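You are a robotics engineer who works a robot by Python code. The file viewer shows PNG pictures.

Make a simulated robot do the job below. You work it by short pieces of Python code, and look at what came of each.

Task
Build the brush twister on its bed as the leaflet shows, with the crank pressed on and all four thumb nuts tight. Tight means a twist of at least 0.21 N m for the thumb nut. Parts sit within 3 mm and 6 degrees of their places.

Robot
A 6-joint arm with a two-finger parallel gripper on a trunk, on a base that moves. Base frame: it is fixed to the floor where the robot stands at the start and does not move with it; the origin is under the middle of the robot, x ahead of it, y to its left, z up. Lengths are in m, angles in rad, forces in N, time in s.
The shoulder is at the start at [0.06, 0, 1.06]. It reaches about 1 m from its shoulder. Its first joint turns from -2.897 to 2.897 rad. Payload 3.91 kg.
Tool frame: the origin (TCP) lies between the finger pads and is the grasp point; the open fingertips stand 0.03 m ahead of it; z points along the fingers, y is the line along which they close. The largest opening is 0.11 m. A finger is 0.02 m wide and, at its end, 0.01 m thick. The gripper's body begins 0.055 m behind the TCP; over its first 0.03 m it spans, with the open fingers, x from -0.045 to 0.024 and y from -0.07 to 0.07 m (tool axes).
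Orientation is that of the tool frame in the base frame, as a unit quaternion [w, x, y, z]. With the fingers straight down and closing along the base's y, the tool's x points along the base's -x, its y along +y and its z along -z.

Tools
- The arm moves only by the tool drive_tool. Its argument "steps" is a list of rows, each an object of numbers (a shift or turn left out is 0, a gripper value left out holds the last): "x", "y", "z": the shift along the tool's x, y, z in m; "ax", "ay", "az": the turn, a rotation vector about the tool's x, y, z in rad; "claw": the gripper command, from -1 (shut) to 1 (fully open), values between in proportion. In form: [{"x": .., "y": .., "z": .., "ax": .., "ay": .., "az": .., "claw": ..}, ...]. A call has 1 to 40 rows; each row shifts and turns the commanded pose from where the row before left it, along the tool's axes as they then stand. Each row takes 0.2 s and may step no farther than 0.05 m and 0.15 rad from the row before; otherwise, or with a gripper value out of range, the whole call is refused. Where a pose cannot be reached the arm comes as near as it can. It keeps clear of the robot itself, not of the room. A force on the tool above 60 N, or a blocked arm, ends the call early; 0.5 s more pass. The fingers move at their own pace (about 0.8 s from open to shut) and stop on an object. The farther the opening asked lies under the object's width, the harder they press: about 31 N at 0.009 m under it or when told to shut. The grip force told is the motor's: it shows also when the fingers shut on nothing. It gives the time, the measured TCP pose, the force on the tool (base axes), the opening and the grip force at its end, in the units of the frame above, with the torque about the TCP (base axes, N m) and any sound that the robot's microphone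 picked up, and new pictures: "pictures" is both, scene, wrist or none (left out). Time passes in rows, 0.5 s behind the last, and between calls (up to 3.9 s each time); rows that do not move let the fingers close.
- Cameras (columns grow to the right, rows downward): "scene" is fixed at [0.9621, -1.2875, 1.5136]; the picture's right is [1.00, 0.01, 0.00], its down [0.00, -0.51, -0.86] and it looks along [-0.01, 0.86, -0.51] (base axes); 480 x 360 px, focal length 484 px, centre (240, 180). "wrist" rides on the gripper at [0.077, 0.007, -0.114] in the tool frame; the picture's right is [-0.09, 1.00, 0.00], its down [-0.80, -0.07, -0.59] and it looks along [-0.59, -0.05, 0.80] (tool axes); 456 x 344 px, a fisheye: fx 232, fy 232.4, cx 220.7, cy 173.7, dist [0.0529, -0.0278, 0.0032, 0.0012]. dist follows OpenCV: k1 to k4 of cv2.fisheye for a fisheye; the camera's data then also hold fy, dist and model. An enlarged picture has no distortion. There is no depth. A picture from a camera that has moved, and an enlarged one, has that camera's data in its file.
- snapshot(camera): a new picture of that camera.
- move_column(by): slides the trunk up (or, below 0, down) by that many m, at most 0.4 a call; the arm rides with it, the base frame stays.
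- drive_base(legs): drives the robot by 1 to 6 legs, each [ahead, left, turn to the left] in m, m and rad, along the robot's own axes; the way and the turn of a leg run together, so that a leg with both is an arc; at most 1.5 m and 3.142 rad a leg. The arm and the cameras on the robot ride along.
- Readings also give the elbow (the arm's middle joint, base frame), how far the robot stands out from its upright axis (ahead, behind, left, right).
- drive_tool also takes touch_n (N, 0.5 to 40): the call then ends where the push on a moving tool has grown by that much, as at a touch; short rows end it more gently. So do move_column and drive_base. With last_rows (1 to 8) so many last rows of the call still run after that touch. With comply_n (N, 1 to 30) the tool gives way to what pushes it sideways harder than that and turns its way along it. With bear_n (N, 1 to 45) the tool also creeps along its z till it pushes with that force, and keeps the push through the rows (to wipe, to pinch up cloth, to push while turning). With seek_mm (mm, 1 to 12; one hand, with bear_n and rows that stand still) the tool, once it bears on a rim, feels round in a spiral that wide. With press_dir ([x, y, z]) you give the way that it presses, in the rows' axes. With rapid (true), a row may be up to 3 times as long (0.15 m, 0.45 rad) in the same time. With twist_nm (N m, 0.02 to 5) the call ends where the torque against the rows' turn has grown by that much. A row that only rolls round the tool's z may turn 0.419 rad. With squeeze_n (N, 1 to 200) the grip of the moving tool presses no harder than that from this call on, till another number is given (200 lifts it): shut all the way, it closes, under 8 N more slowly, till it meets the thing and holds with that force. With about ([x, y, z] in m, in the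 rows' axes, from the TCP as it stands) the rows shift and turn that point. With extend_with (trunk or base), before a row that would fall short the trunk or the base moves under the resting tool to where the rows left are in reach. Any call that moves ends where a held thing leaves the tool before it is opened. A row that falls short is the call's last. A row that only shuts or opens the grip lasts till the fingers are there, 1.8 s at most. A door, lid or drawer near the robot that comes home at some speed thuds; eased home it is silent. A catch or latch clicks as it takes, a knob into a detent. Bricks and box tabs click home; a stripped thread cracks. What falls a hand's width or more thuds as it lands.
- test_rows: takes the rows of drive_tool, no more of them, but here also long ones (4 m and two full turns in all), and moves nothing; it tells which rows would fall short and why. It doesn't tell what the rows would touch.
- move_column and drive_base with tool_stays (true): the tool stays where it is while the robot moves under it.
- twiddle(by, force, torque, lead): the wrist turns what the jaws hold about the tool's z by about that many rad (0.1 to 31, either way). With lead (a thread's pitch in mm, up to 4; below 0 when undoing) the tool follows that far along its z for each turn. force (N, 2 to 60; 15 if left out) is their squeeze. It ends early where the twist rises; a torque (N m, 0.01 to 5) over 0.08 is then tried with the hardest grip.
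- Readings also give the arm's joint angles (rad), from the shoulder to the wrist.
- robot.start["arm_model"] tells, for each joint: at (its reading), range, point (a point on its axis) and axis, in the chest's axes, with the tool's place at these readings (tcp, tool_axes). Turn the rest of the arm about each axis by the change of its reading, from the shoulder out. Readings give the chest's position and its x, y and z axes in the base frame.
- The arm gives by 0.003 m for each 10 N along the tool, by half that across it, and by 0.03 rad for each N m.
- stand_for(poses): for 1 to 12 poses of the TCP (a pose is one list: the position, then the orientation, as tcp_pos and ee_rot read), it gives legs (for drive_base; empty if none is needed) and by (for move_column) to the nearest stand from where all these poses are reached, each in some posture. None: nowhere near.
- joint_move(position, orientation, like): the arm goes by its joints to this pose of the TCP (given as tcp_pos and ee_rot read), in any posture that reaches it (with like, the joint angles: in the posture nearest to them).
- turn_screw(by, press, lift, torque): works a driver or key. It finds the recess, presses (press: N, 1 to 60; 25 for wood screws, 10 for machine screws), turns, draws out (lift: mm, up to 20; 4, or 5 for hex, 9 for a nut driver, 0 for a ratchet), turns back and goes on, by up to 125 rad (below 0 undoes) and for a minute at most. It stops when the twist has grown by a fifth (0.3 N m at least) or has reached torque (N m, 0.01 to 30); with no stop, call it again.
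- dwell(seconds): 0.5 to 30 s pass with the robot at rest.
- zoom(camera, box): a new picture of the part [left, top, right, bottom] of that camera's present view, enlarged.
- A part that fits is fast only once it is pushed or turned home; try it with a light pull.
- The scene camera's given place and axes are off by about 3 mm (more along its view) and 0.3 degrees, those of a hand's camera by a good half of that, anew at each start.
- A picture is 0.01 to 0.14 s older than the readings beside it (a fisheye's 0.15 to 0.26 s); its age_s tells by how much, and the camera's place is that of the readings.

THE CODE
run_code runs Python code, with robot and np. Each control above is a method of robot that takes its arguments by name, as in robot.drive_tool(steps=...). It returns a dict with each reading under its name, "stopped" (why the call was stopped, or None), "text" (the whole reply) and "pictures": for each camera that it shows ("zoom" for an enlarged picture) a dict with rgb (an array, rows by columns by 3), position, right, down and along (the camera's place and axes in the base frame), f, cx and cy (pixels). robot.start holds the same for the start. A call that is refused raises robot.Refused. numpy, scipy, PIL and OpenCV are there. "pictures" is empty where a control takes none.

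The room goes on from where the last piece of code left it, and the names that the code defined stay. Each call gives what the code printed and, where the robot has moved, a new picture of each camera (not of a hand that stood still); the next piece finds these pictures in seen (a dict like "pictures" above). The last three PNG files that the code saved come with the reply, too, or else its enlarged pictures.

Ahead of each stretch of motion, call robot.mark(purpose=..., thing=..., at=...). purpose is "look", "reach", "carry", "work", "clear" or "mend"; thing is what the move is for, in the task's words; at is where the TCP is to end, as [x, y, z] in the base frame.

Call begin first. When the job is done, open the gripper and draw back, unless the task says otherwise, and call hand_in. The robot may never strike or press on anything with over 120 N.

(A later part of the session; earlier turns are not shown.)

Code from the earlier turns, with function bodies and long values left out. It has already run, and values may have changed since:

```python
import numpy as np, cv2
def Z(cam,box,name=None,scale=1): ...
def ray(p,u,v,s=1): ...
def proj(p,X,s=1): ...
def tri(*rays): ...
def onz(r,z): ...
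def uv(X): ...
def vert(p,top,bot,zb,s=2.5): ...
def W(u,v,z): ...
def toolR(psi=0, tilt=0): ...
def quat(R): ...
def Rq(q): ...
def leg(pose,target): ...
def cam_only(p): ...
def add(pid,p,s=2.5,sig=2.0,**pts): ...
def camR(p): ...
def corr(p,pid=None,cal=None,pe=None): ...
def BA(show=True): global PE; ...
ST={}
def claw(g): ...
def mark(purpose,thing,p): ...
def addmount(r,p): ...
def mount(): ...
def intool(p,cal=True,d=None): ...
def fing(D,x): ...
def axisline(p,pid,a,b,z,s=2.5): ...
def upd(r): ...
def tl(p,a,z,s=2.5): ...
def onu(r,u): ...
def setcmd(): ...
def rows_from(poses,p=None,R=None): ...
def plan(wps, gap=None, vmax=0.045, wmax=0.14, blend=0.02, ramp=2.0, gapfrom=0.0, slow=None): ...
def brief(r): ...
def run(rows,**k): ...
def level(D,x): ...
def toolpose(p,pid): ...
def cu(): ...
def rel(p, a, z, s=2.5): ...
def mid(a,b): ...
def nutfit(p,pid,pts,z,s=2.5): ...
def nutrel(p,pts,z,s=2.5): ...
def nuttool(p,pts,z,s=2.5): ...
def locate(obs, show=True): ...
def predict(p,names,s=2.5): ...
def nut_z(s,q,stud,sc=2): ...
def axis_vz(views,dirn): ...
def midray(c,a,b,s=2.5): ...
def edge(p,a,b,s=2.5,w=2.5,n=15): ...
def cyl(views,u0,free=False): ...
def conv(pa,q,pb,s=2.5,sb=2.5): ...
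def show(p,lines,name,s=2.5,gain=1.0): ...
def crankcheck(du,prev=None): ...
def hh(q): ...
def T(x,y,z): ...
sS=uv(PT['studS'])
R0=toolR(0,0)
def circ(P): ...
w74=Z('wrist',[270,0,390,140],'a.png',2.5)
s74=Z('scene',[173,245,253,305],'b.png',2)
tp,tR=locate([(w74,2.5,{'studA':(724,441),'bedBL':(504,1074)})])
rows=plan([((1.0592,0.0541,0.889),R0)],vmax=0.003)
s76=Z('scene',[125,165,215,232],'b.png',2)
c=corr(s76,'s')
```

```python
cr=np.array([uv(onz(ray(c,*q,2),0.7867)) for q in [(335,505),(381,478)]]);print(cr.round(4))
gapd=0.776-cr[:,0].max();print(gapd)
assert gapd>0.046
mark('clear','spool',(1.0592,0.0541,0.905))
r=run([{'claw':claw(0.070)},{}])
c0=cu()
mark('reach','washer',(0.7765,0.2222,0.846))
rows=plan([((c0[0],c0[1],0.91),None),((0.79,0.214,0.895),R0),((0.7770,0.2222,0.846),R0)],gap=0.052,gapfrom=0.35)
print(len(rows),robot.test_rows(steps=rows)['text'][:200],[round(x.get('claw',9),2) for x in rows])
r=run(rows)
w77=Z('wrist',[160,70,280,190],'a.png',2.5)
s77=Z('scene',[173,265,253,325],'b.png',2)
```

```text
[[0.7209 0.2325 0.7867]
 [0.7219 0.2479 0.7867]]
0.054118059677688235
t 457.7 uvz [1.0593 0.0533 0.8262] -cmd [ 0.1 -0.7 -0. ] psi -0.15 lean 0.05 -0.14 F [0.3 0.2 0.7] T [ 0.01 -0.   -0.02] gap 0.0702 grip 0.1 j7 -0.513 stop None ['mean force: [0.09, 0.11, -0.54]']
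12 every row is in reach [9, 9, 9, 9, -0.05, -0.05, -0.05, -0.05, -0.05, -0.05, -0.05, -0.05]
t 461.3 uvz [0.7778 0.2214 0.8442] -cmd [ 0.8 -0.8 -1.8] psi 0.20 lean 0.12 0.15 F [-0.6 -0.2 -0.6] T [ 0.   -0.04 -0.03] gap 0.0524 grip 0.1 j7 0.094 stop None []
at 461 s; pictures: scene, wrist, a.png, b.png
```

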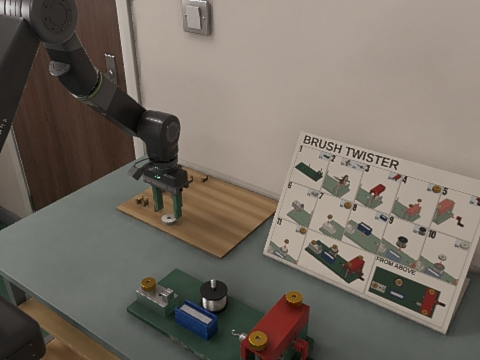

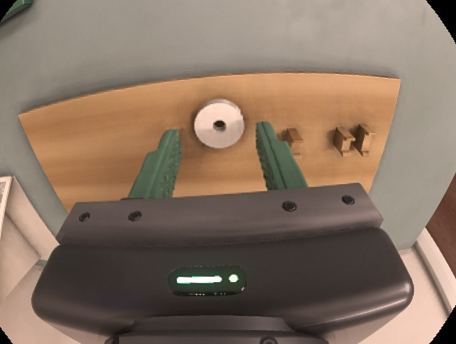

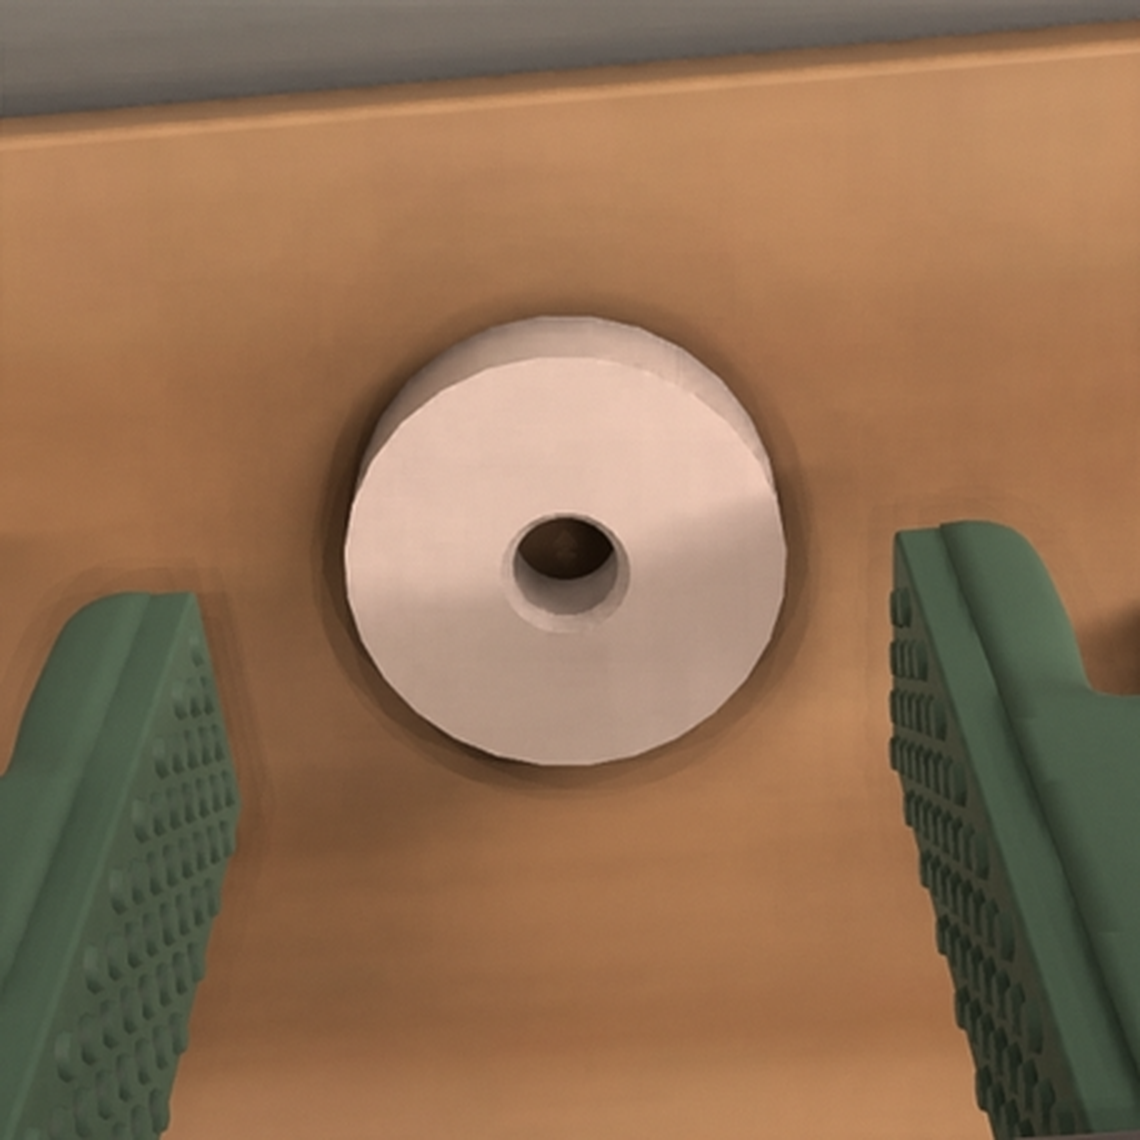

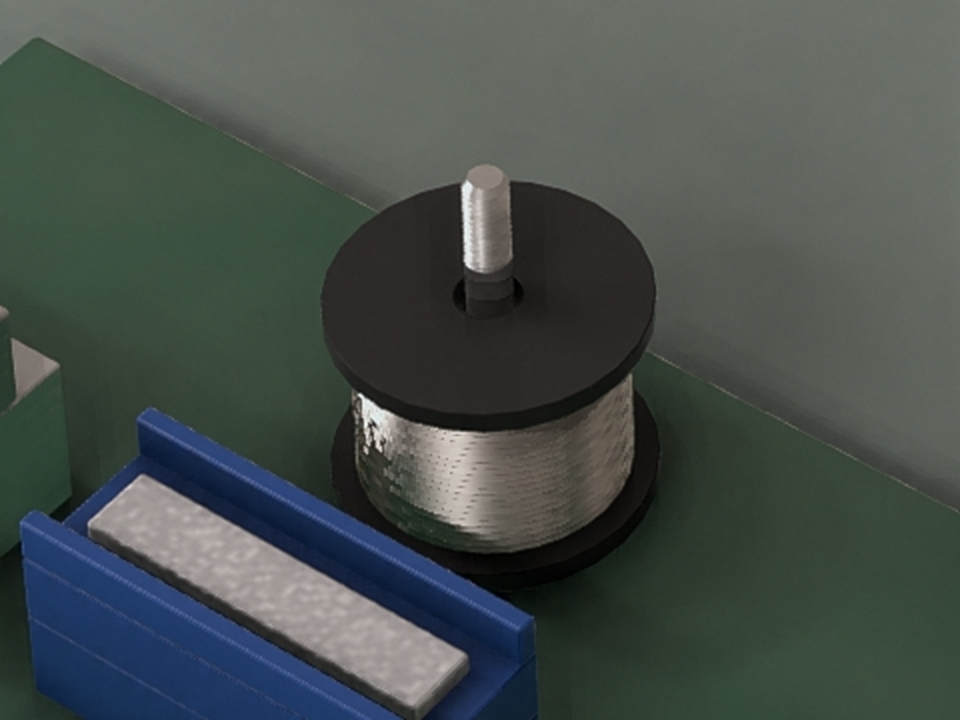

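```python
print(circ([rel(w77,q,0.7956) for q in [(345,558),(351,612),(412,713),(483,752),(566,765),(640,752),(715,711),(770,636),(787,553),(776,494),(560,356),(460,380),(680,385),(380,450)]]),rel(w77,(565,573),0.7956))
print(circ([rel(w77,q,0.7867) for q in [(565,316),(500,326),(440,356),(640,328),(700,362),(745,408),(400,394)]]))
print(nut_z(s77,(488,295),'studS',sc=2),nut_z(s77,(485,178),'studS',sc=2))
```

```text
(array([-0.0007,  0.0004]), np.float64(0.019), np.float64(0.00012)) [-0.0007  0.0003 -0.0486]
(array([-0.001 , -0.0001]), np.float64(0.0187), np.float64(4e-05))
(np.float64(0.8327000171043285), [0.1, 0.1]) (np.float64(0.8584388612445939), [0.04, 0.04])
at 461 s; pictures: none, as the robot has not moved
```

```python
mark('reach','washer',(0.7768,0.2220,0.8192))
rows=plan([((0.7767,0.2221,0.8192),R0)],vmax=0.012,gap=0.048)
r=run(rows+[{},{'claw':-1}])
w78=Z('wrist',[160,70,280,190],'a.png',2.5)
s78=Z('scene',[140,190,200,235],'b.png',2)
```

```text
t 463.4 uvz [0.7762 0.2222 0.8206] -cmd [-0.5  0.1  1.4] psi 0.26 lean 0.16 0.28 F [0.3 1.1 2.4] T [ 0.01 -0.01  0.05] gap 0.0352 grip 30.8 j7 0.096 stop None ['mean force: [0.21, 0.19, 0.72]']
at 463 s; pictures: scene, wrist, a.png, b.png
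```

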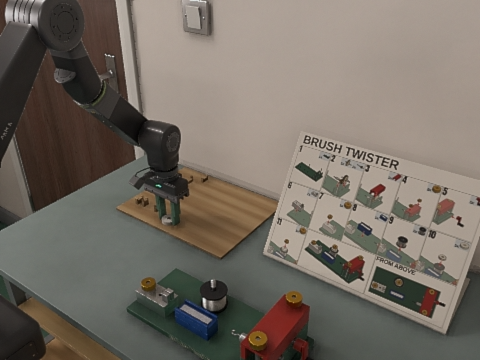

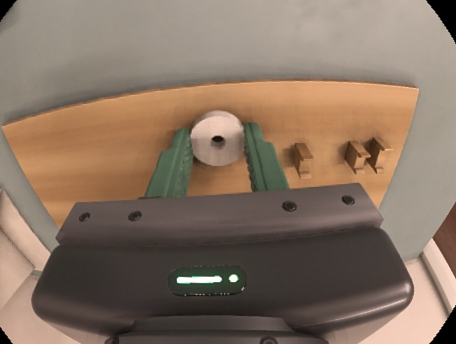

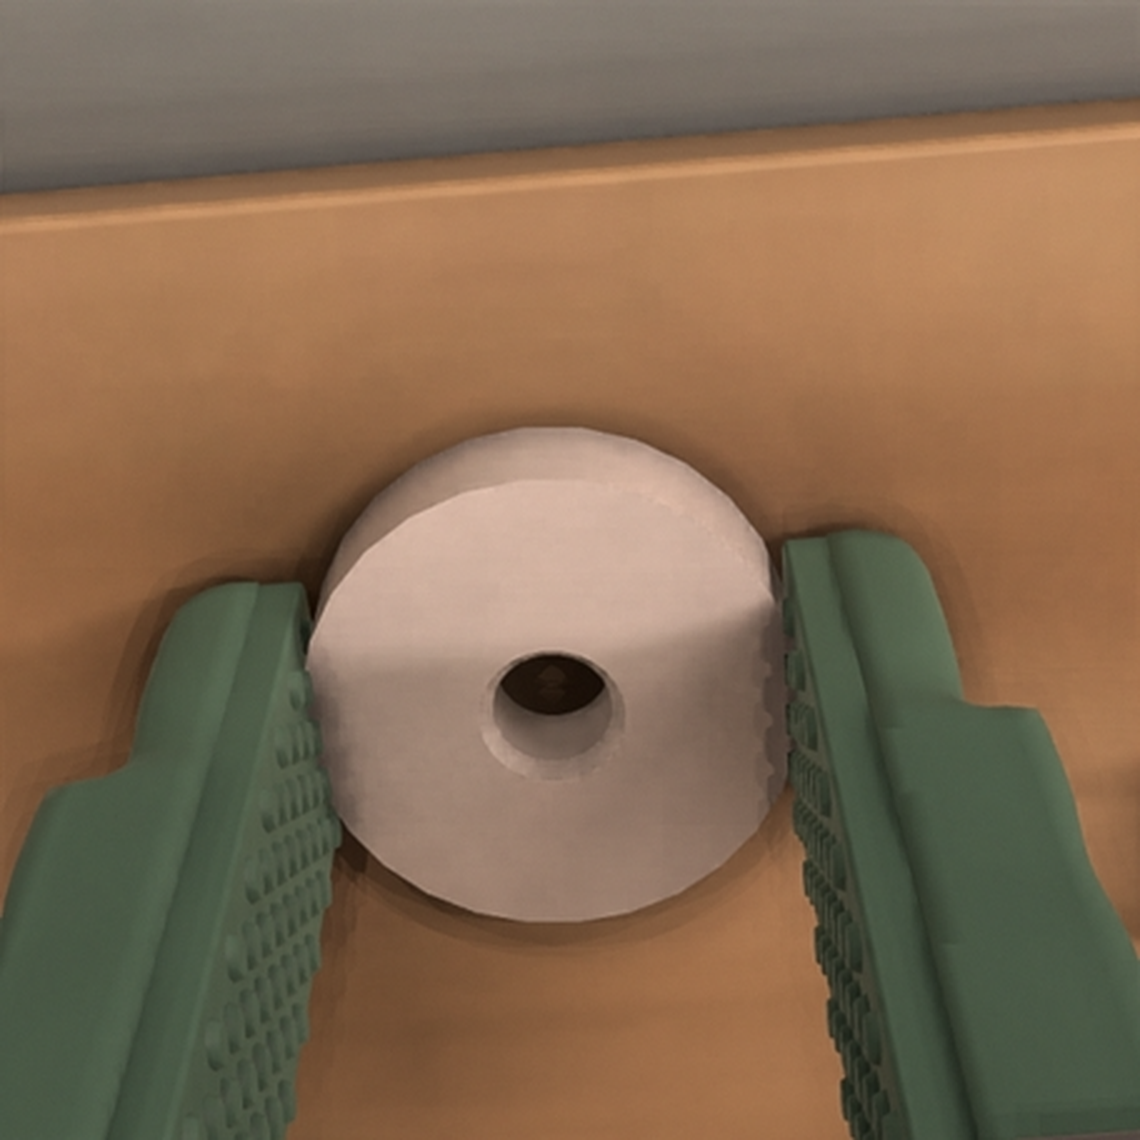

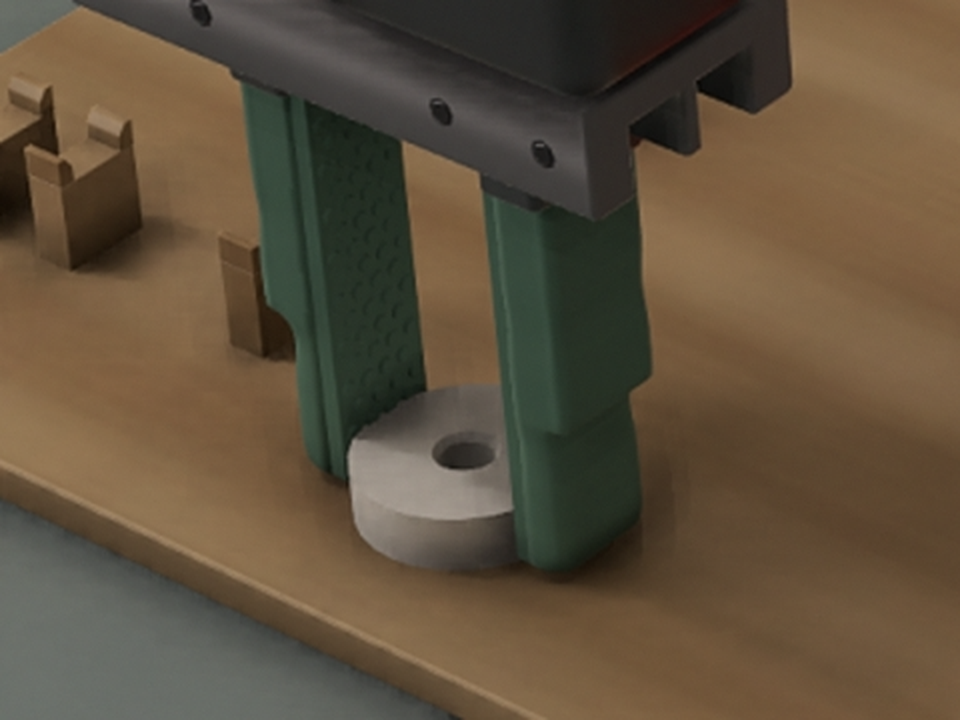

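```python
print(tl(w78,(554,715),0.025),circ([tl(w78,q,0.0339) for q in [(571,427),(505,430),(435,456),(372,501),(635,441),(690,468),(745,520)]]))
mark('carry','washer',(1.0592,0.0534,0.901))
c0=cu()
rows=plan([((c0[0]+0.004,c0[1]-0.002,0.875),None),((1.0594,0.0538,0.925),R0),((1.0594,0.0538,0.900),R0,0.015)])
print(len(rows),robot.test_rows(steps=rows)['text'][:200])
r=run(rows)
w79=Z('wrist',[160,70,280,190],'a.png',2.5)
w80=Z('wrist',[270,0,390,140],'c.png',2.5)
s79=Z('scene',[183,255,243,300],'b.png',2)
```

```text
[-0.001  -0.0001  0.025 ] (array([-0.0002, -0.0002]), np.float64(0.0187), np.float64(5e-05))
12 every row is in reach
t 466.7 uvz [1.0601 0.0514 0.8984] -cmd [ 0.7 -2.4 -1.6] psi 0.19 lean 0.05 0.33 F [-0.5  0.3  0.4] T [0.   0.01 0.  ] gap 0.0352 grip 30.3 j7 -0.531 stop None []
at 467 s; pictures: scene, wrist, a.png, c.png, b.png
```

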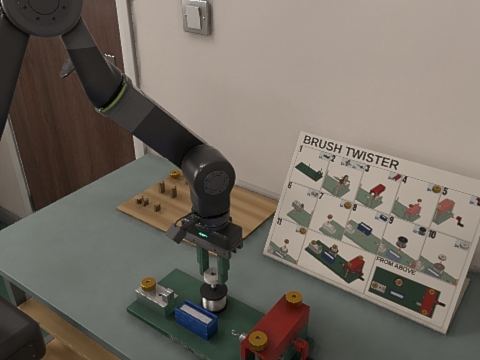

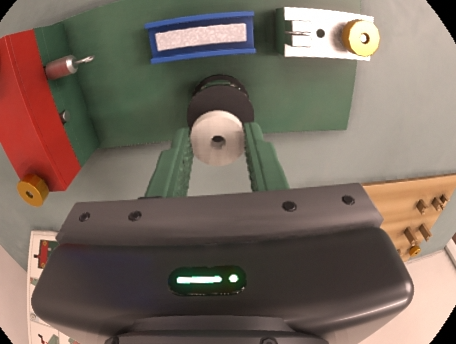

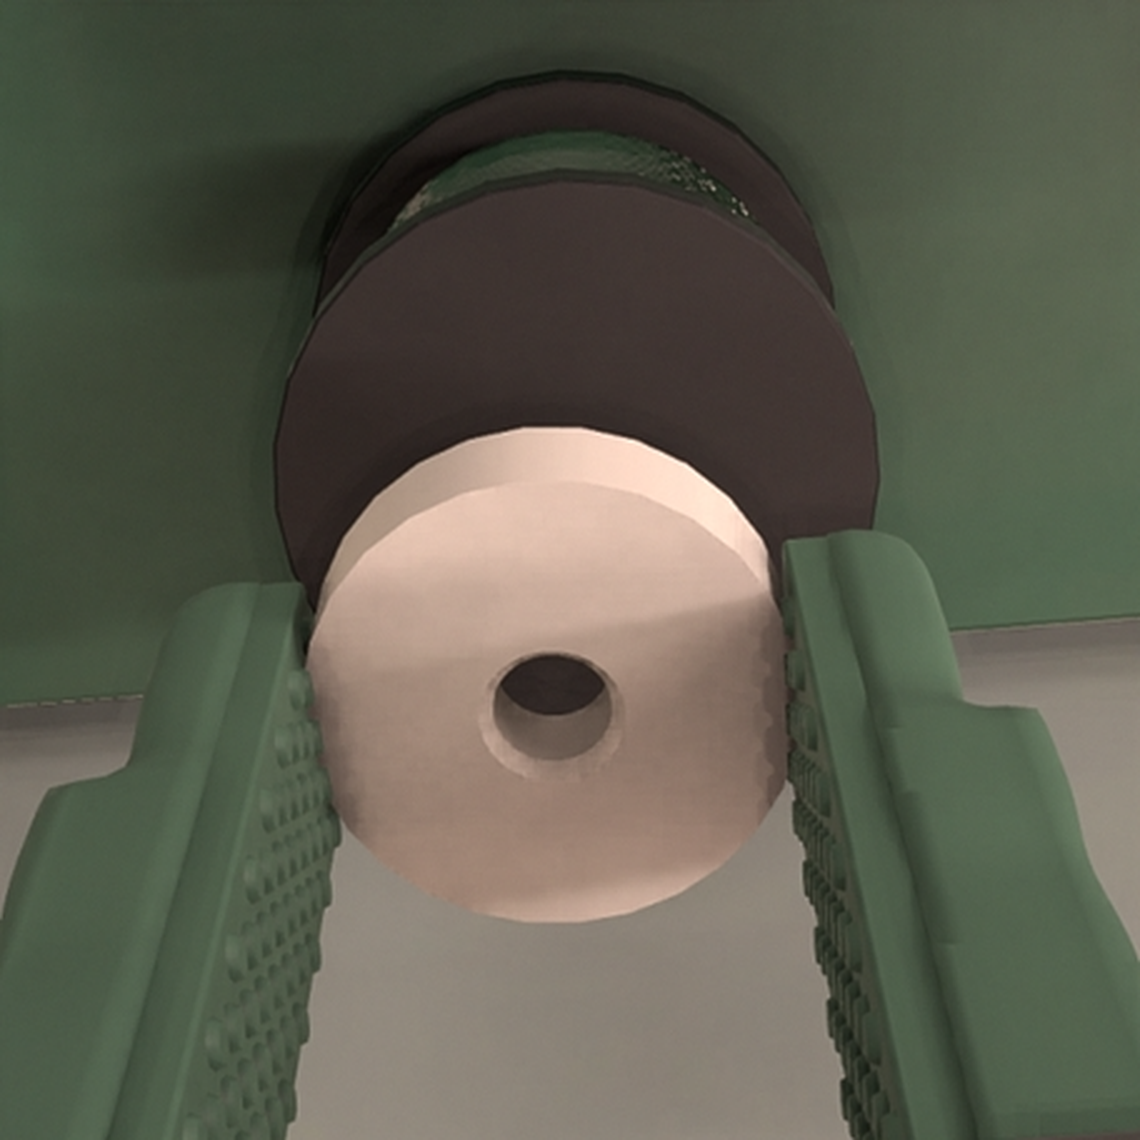

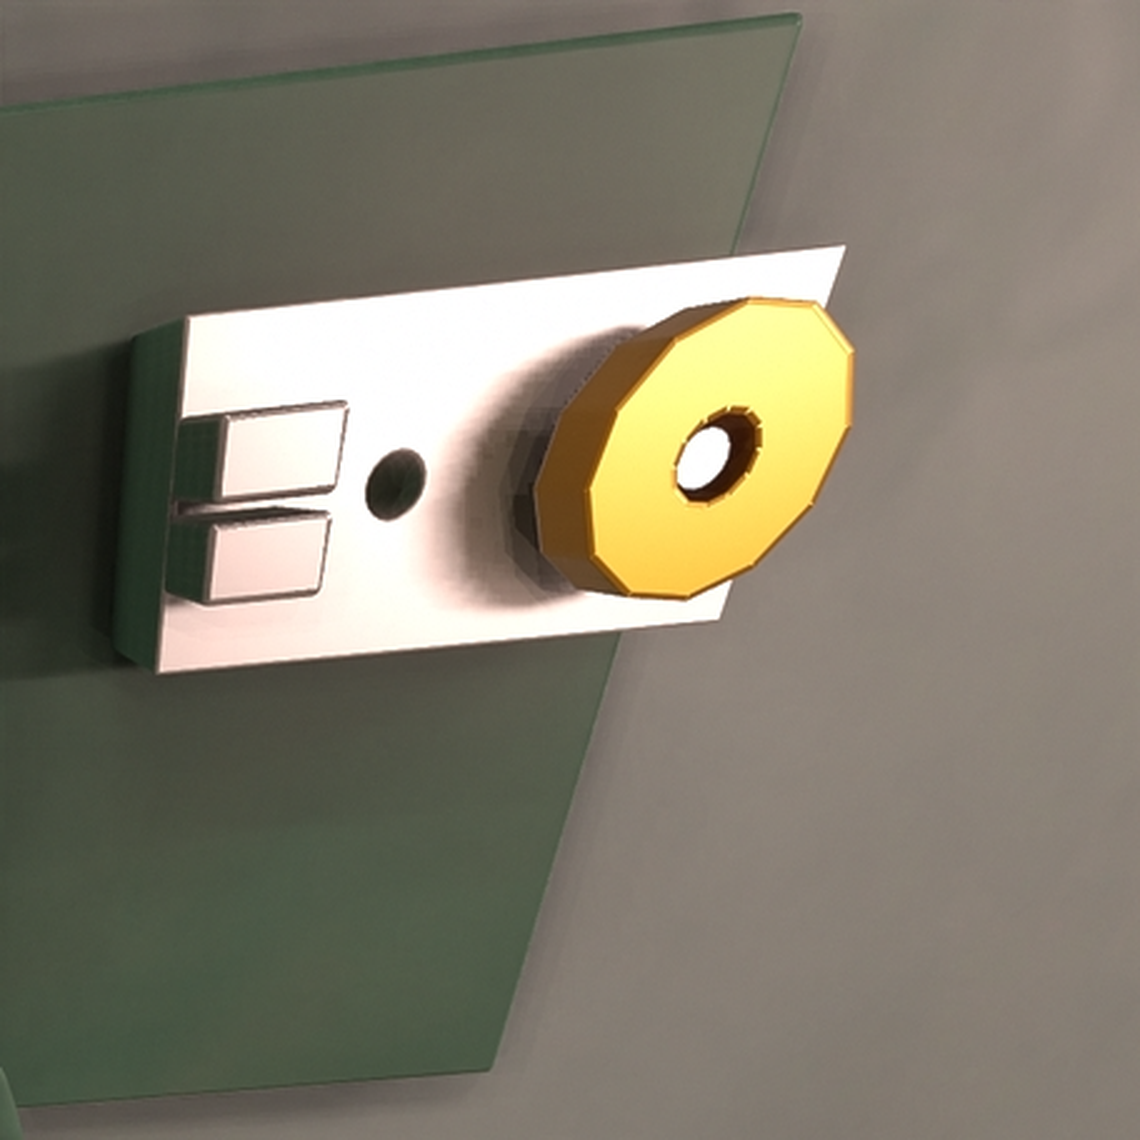

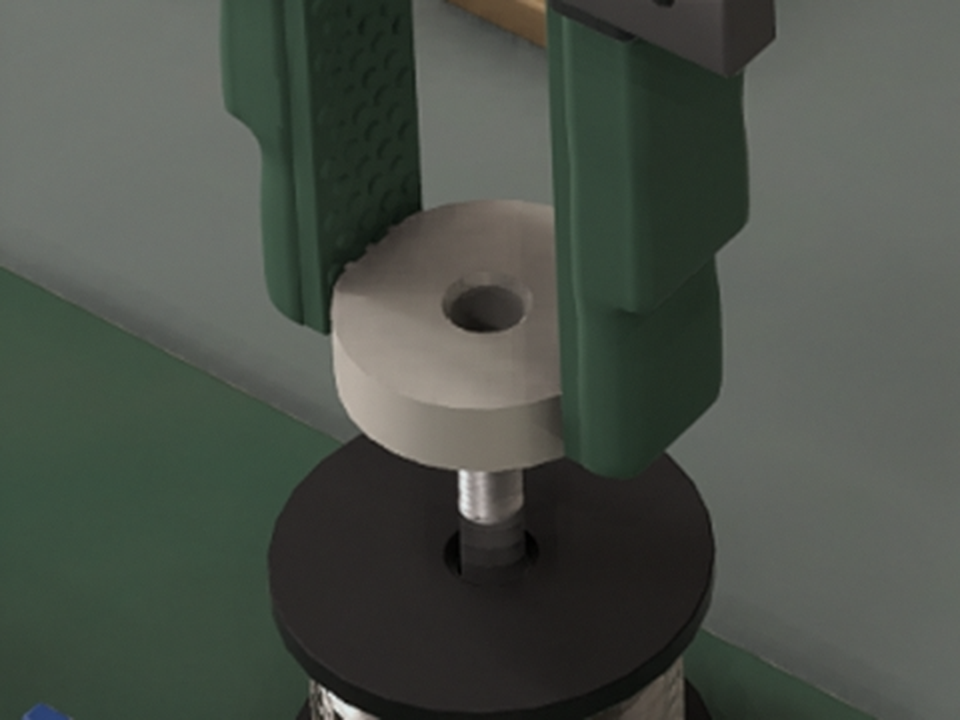

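```python
tp,tR=locate([(w80,2.5,{'studA':(703,459),'bedBL':(491,1069),'bedFL':(801,18)})])
print(uv(tp+tR@np.array([-0.0006,-0.0002,0.0339])),sS)
print(circ([rel(w79,q,0.8327) for q in [(275,452),(277,510),(293,570),(290,380),(320,312),(375,255),(450,207),(570,182),(690,205),(770,250),(845,340),(875,415),(878,478),(872,525)]]))
c=corr(s79,'s');print(uv(onz(ray(c,487,302,2),tp[2]-0.025)))
```

```text
located [1.0613 0.0521 0.8981] corr mm [ 1.16  0.76 -0.33] res [-0.7 -0.1  0.5  1.1 -0.4 -0.2]
[1.0615 0.0529 0.8642] [1.0592 0.0534 0.8583]
(array([-0.0018,  0.0007]), np.float64(0.0279), np.float64(0.0001))
[1.0591 0.0544 0.8731]
at 467 s; pictures: none, as the robot has not moved
```

```python
mark('carry','washer',(1.0585,0.0525,0.8666))
r=run(plan([((1.0577,0.0535,0.8935),R0)],vmax=0.004))
w81=Z('wrist',[160,70,280,190],'a.png',2.5)
s81=Z('scene',[183,255,243,300],'b.png',2)
```

```text
t 468.0 uvz [1.0578 0.0524 0.8912] -cmd [ 0.1 -1.1 -2.3] psi 0.21 lean -0.02 0.34 F [ 0.7 -0.1  0.3] T [ 0.04 -0.01 -0.02] gap 0.0352 grip 31.0 j7 -0.527 stop None []
at 468 s; pictures: scene, wrist, a.png, b.png
```

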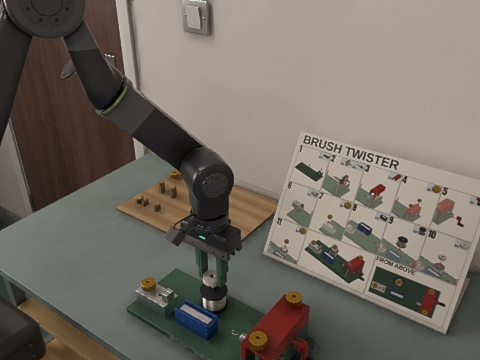

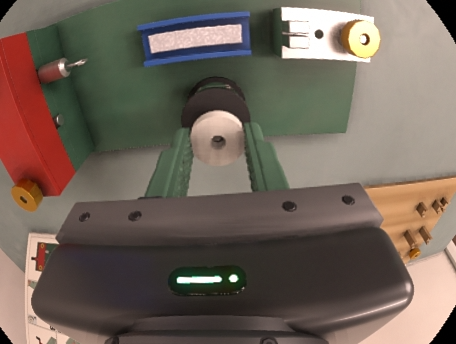

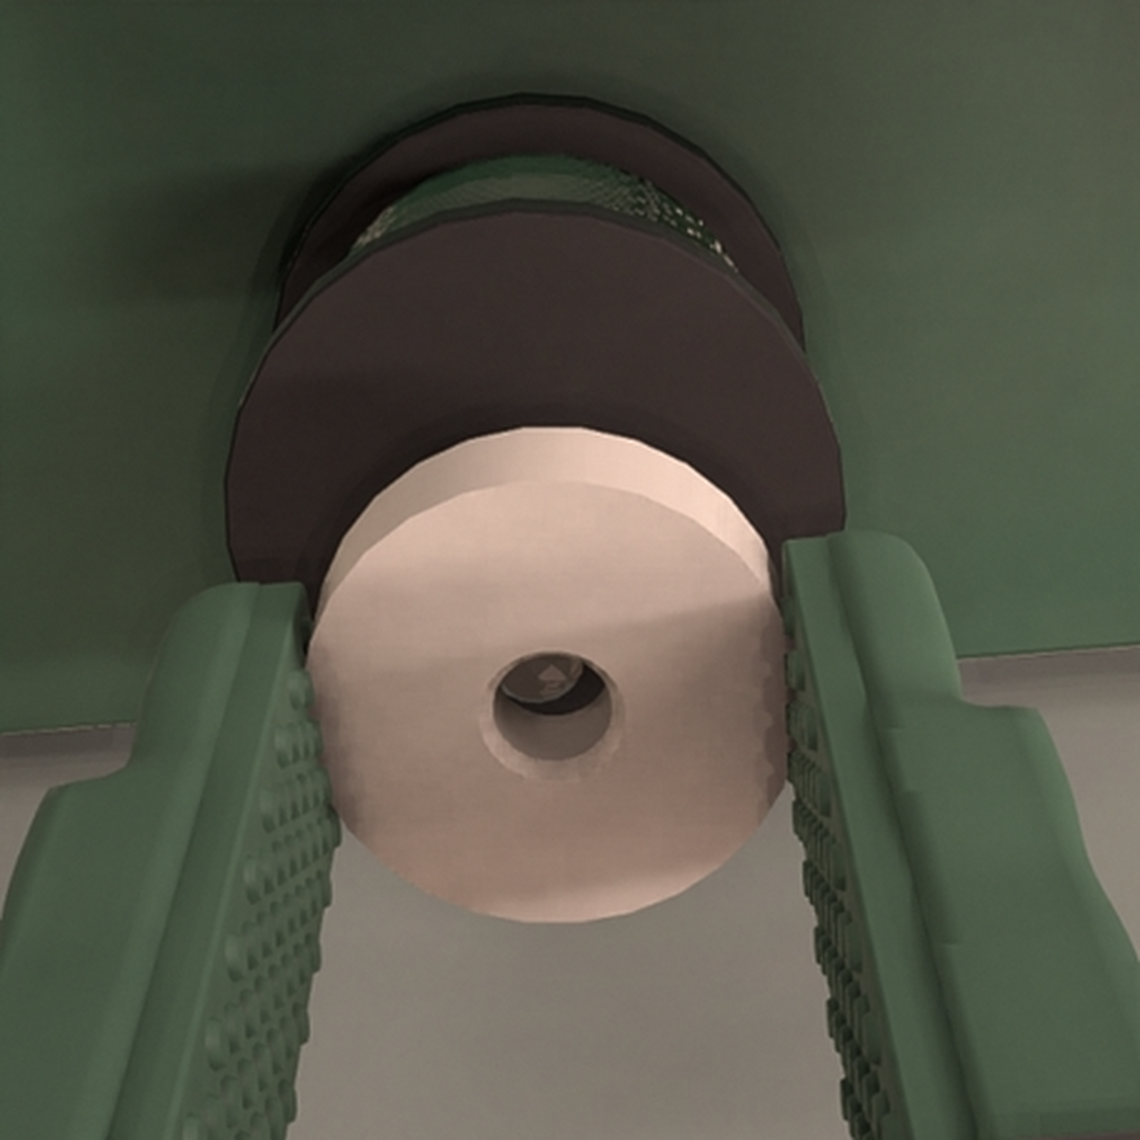

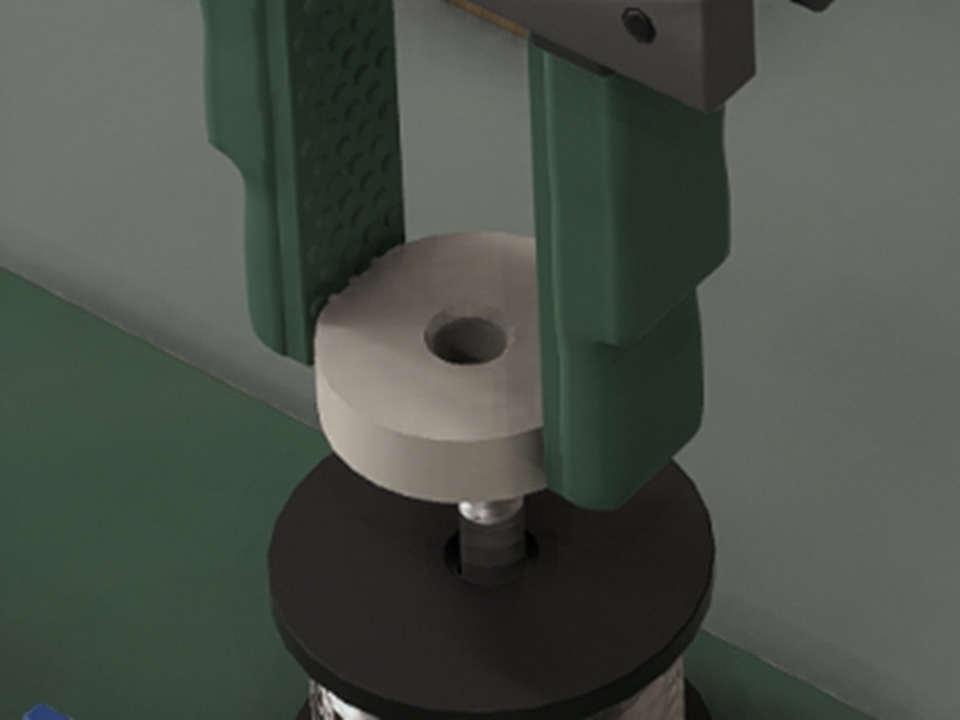

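```python
print(circ([rel(w81,q,0.8327) for q in [(226,485),(228,545),(238,415),(270,355),(330,285),(410,238),(530,211),(650,235),(740,290),(810,385),(840,455),(845,515)]]))
c=corr(s81,'s');print(uv(onz(ray(c,469,335,2),ST['p'][2]-0.025)),uv(onz(ray(c,469,335,2),ST['p'][2]-0.024)))
```

```text
(array([0.0019, 0.0008]), np.float64(0.0277), np.float64(0.00015))
[1.056  0.0544 0.8662] [1.0567 0.0535 0.8672]
at 468 s; pictures: none, as the robot has not moved
```

```python
rows=plan([((1.0592,0.0536,0.8930),R0)],vmax=0.003)
r=run(rows+[{}]+[{'z':0.003}]*9+[{'z':0.001}],touch_n=6)
w82=Z('wrist',[160,70,280,190],'a.png',2.5)
s82=Z('scene',[183,255,243,300],'b.png',2)
```

```text
t 471.2 uvz [1.0584 0.0527 0.8665] -cmd [-0.8 -0.9  1.5] psi 0.23 lean -0.01 0.21 F [ 0.1 -0.1  0.3] T [ 0.01 -0.01 -0.02] gap 0.0352 grip 31.0 j7 -0.527 stop stopped in row 13: the force on the tool changed by as much as was asked; the commanded pose now lies on the row's line, as far along as the tool got ["stopped in row 13: the force on the tool changed by as much as was asked; the commanded pose now lies on the row's line, as far along as the tool got"]
  (cmd reset to measured)
at 471 s; pictures: scene, wrist, a.png, b.png
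```

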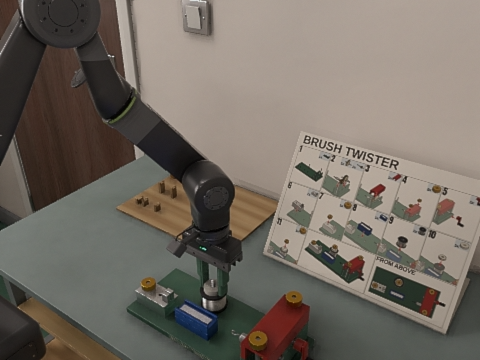

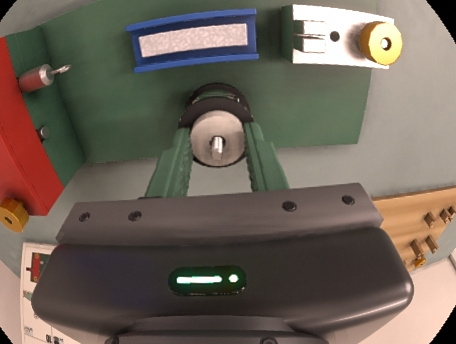

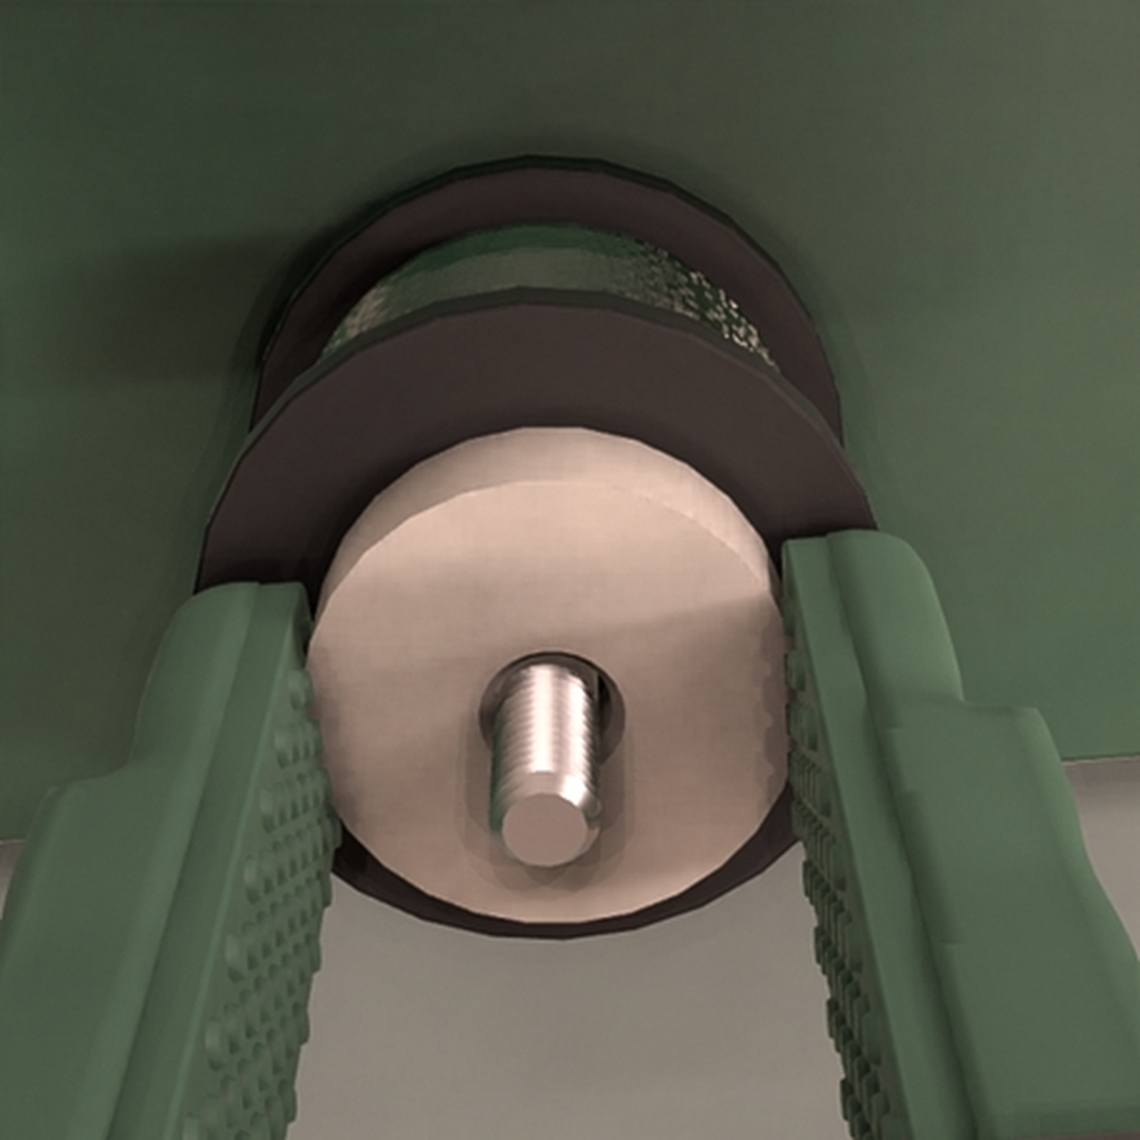

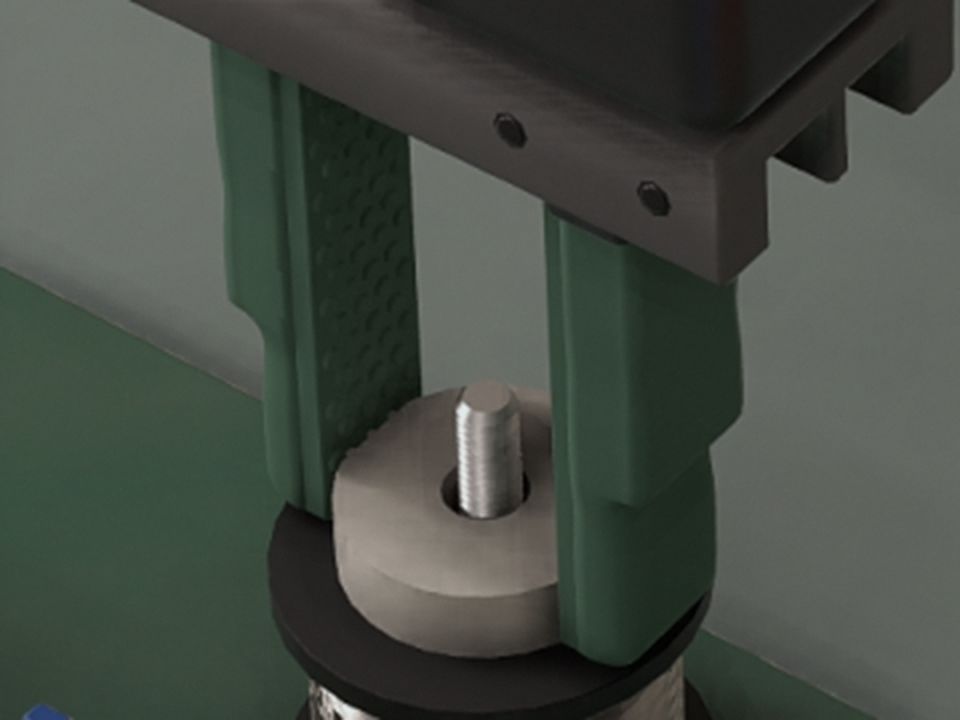

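```python
mark('clear','washer',(1.0584,0.0527,0.91))
r=run([{'claw':claw(0.047)},{}])
c0=cu()
Rn=toolR(np.radians(6.8),0)
mark('reach','thumb nut',(0.6380,0.3984,0.846))
rows=plan([((c0[0],c0[1],0.915),None),((0.642,0.395,0.895),Rn),((0.6380,0.3984,0.847),Rn)],gap=0.043,gapfrom=0.35)
print(len(rows),robot.test_rows(steps=rows)['text'][:200])
r=run(rows)
w83=Z('wrist',[170,80,270,170],'a.png',2.5)
s83=Z('scene',[183,260,243,305],'b.png',2)
```

```text
t 472.0 uvz [1.0584 0.052  0.8671] -cmd [-0.  -0.7  0.5] psi 0.24 lean -0.00 0.24 F [ 0.4 -0.6  0.2] T [ 0.    0.   -0.01] gap 0.0474 grip 0.1 j7 -0.529 stop None ['mean force: [0.24, 0.52, 0.0]']
16 every row is in reach
t 476.4 uvz [0.6392 0.3995 0.8453] -cmd [ 1.2  1.1 -1.7] psi 6.56 lean 0.28 -0.10 F [-1.   0.4  0.2] T [0.01 0.01 0.01] gap 0.0434 grip 0.1 j7 0.15 stop None []
at 476 s; pictures: scene, wrist, a.png, b.png
```

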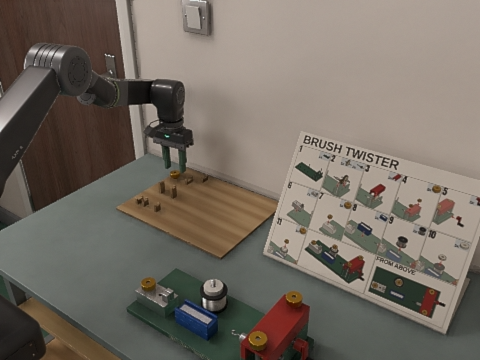

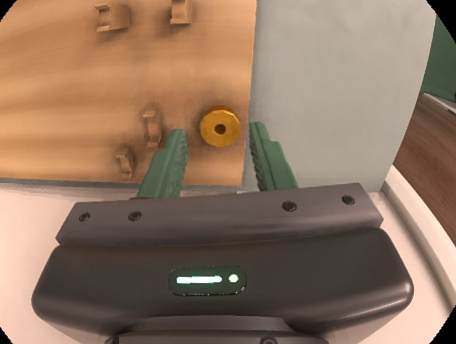

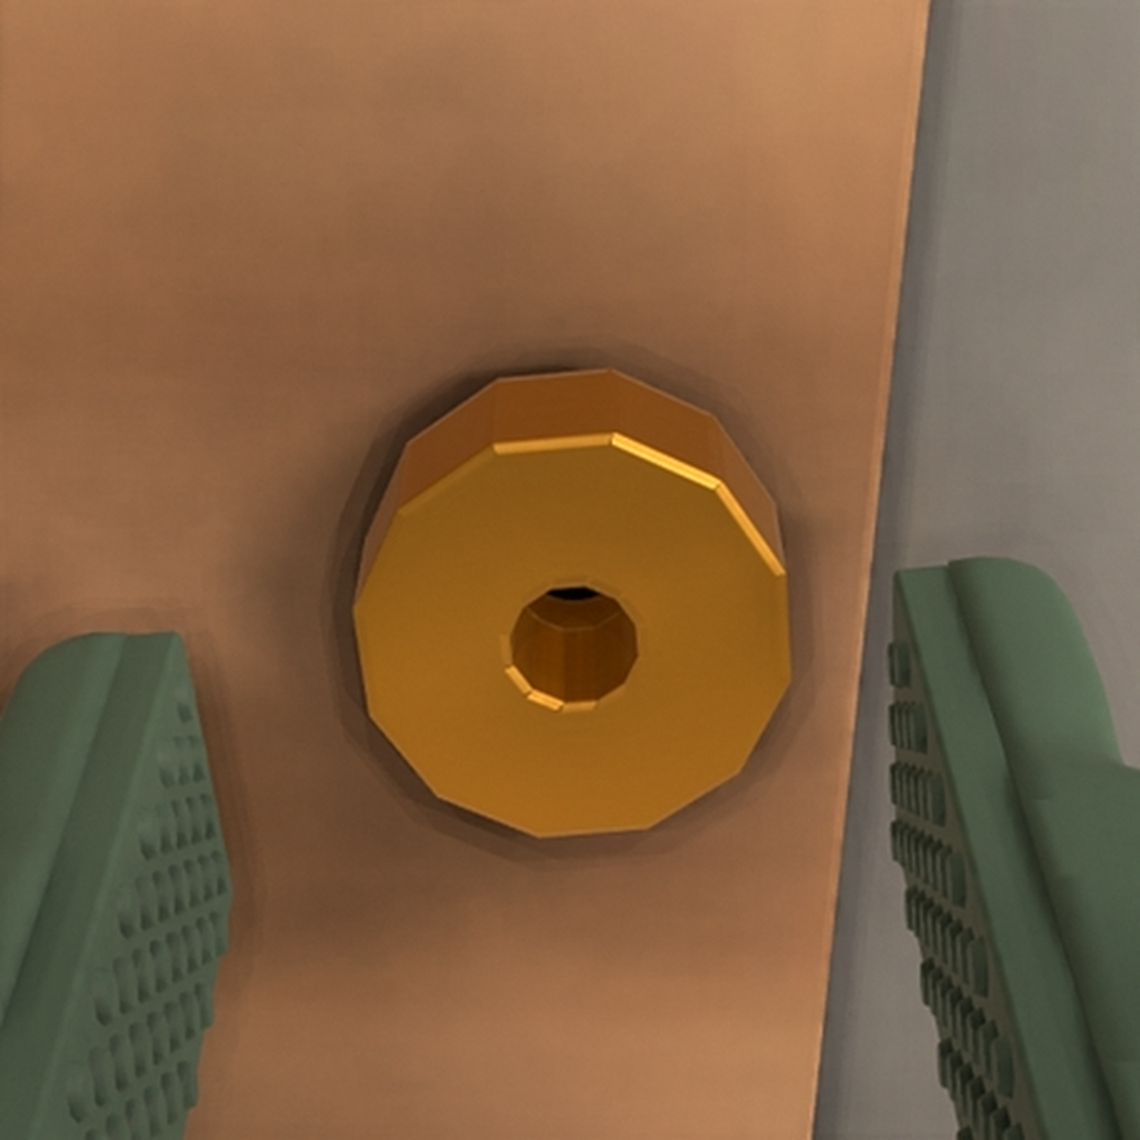

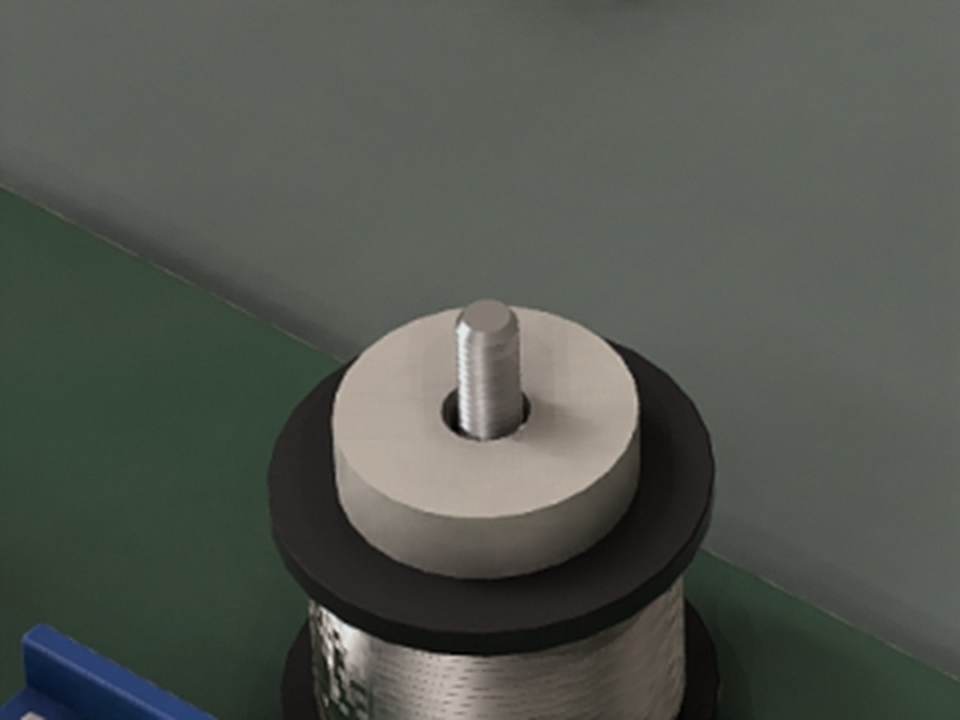

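```python
print(nut_z(s83,(486,411),'studS',sc=2))
nv=[(494,447),(613,437),(719,486),(785,574),(790,680),(739,772),(648,828),(539,837),(437,796),(369,713),(355,609),(399,511)]
print(nutrel(w83,nv,0.804))
```

```text
(np.float64(0.8431029438273411), [0.23, 0.23])
(array([-0.0013, -0.001 ,  0.0149]), np.float64(6.603197642008443))
at 476 s; pictures: none, as the robot has not moved
```

```python
mark('reach','thumb nut',(0.6378,0.3983,0.8237))
rows=plan([((0.6374,0.3980,0.8237),Rn)],vmax=0.012)
r=run(rows+[{},{'claw':-1}])
w84=Z('wrist',[170,80,270,170],'a.png',2.5)
```

```text
t 478.4 uvz [0.6391 0.3995 0.8218] -cmd [ 1.7  1.5 -1.9] psi 6.50 lean 0.20 0.21 F [ 0.4  0.5 -0.1] T [-0.    0.02 -0.01] gap 0.0283 grip 30.8 j7 0.148 stop None ['mean force: [-0.14, -0.11, -0.08]']
at 478 s; pictures: scene, wrist, a.png
```

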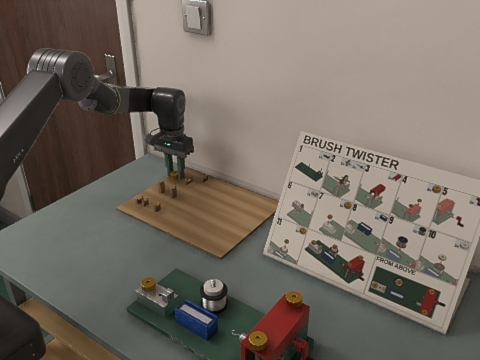

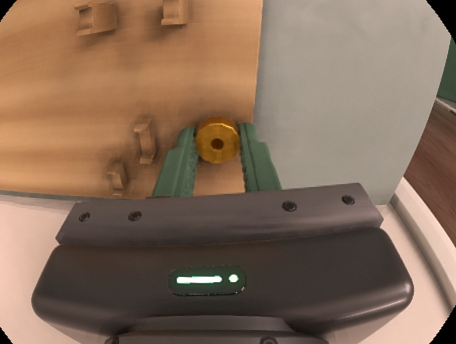

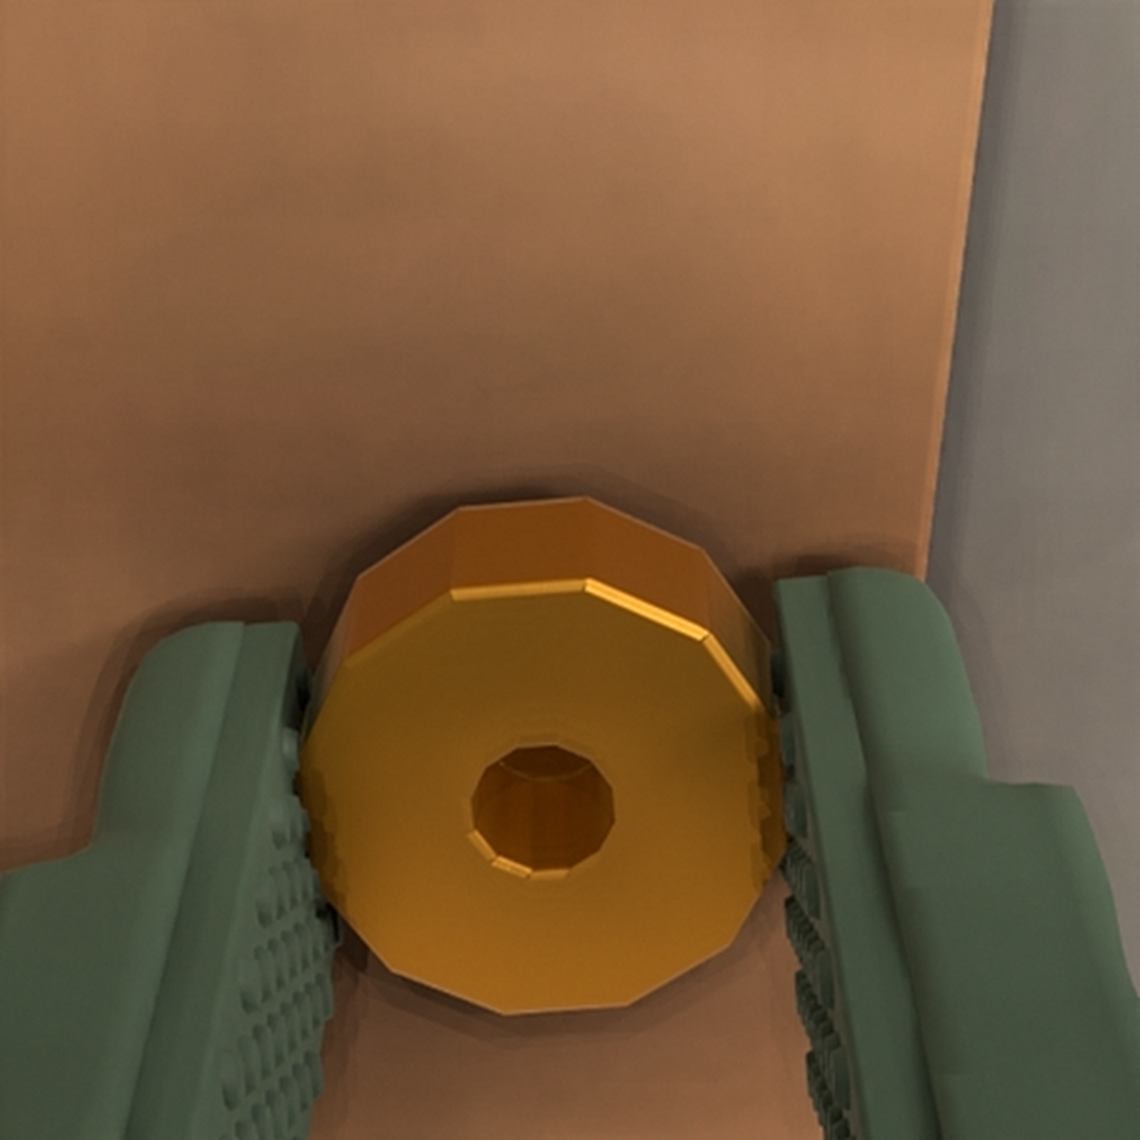

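```python
print(tl(w84,(543,808),0.0178),circ([tl(w84,q,0.0351) for q in [(357,578),(458,508),(586,497),(702,549)]]))
mark('carry','thumb nut',(1.0592,0.0534,0.902))
c0=cu()
rows=plan([((c0[0]+0.002,c0[1]-0.002,0.885),None),((1.0585,0.0540,0.928),R0),((1.0585,0.0540,0.902),R0,0.015)])
print(len(rows),robot.test_rows(steps=rows)['text'][:200])
r=run(rows)
w85=Z('wrist',[160,70,280,190],'a.png',2.5)
w86=Z('wrist',[270,0,390,140],'c.png',2.5)
s85=Z('scene',[183,255,243,300],'b.png',2)
```

```text
[ 0.0017 -0.0002  0.0178] (array([-0.001 , -0.0005]), np.float64(0.0154), np.float64(0.0))
17 every row is in reach
t 483.0 uvz [1.0583 0.0544 0.9011] -cmd [-0.2  0.4 -0.9] psi 0.02 lean 0.29 0.09 F [-0.   0.2 -1.4] T [-0.01  0.01 -0.03] gap 0.0283 grip 31.0 j7 -0.515 stop None []
at 483 s; pictures: scene, wrist, a.png, c.png, b.png
```

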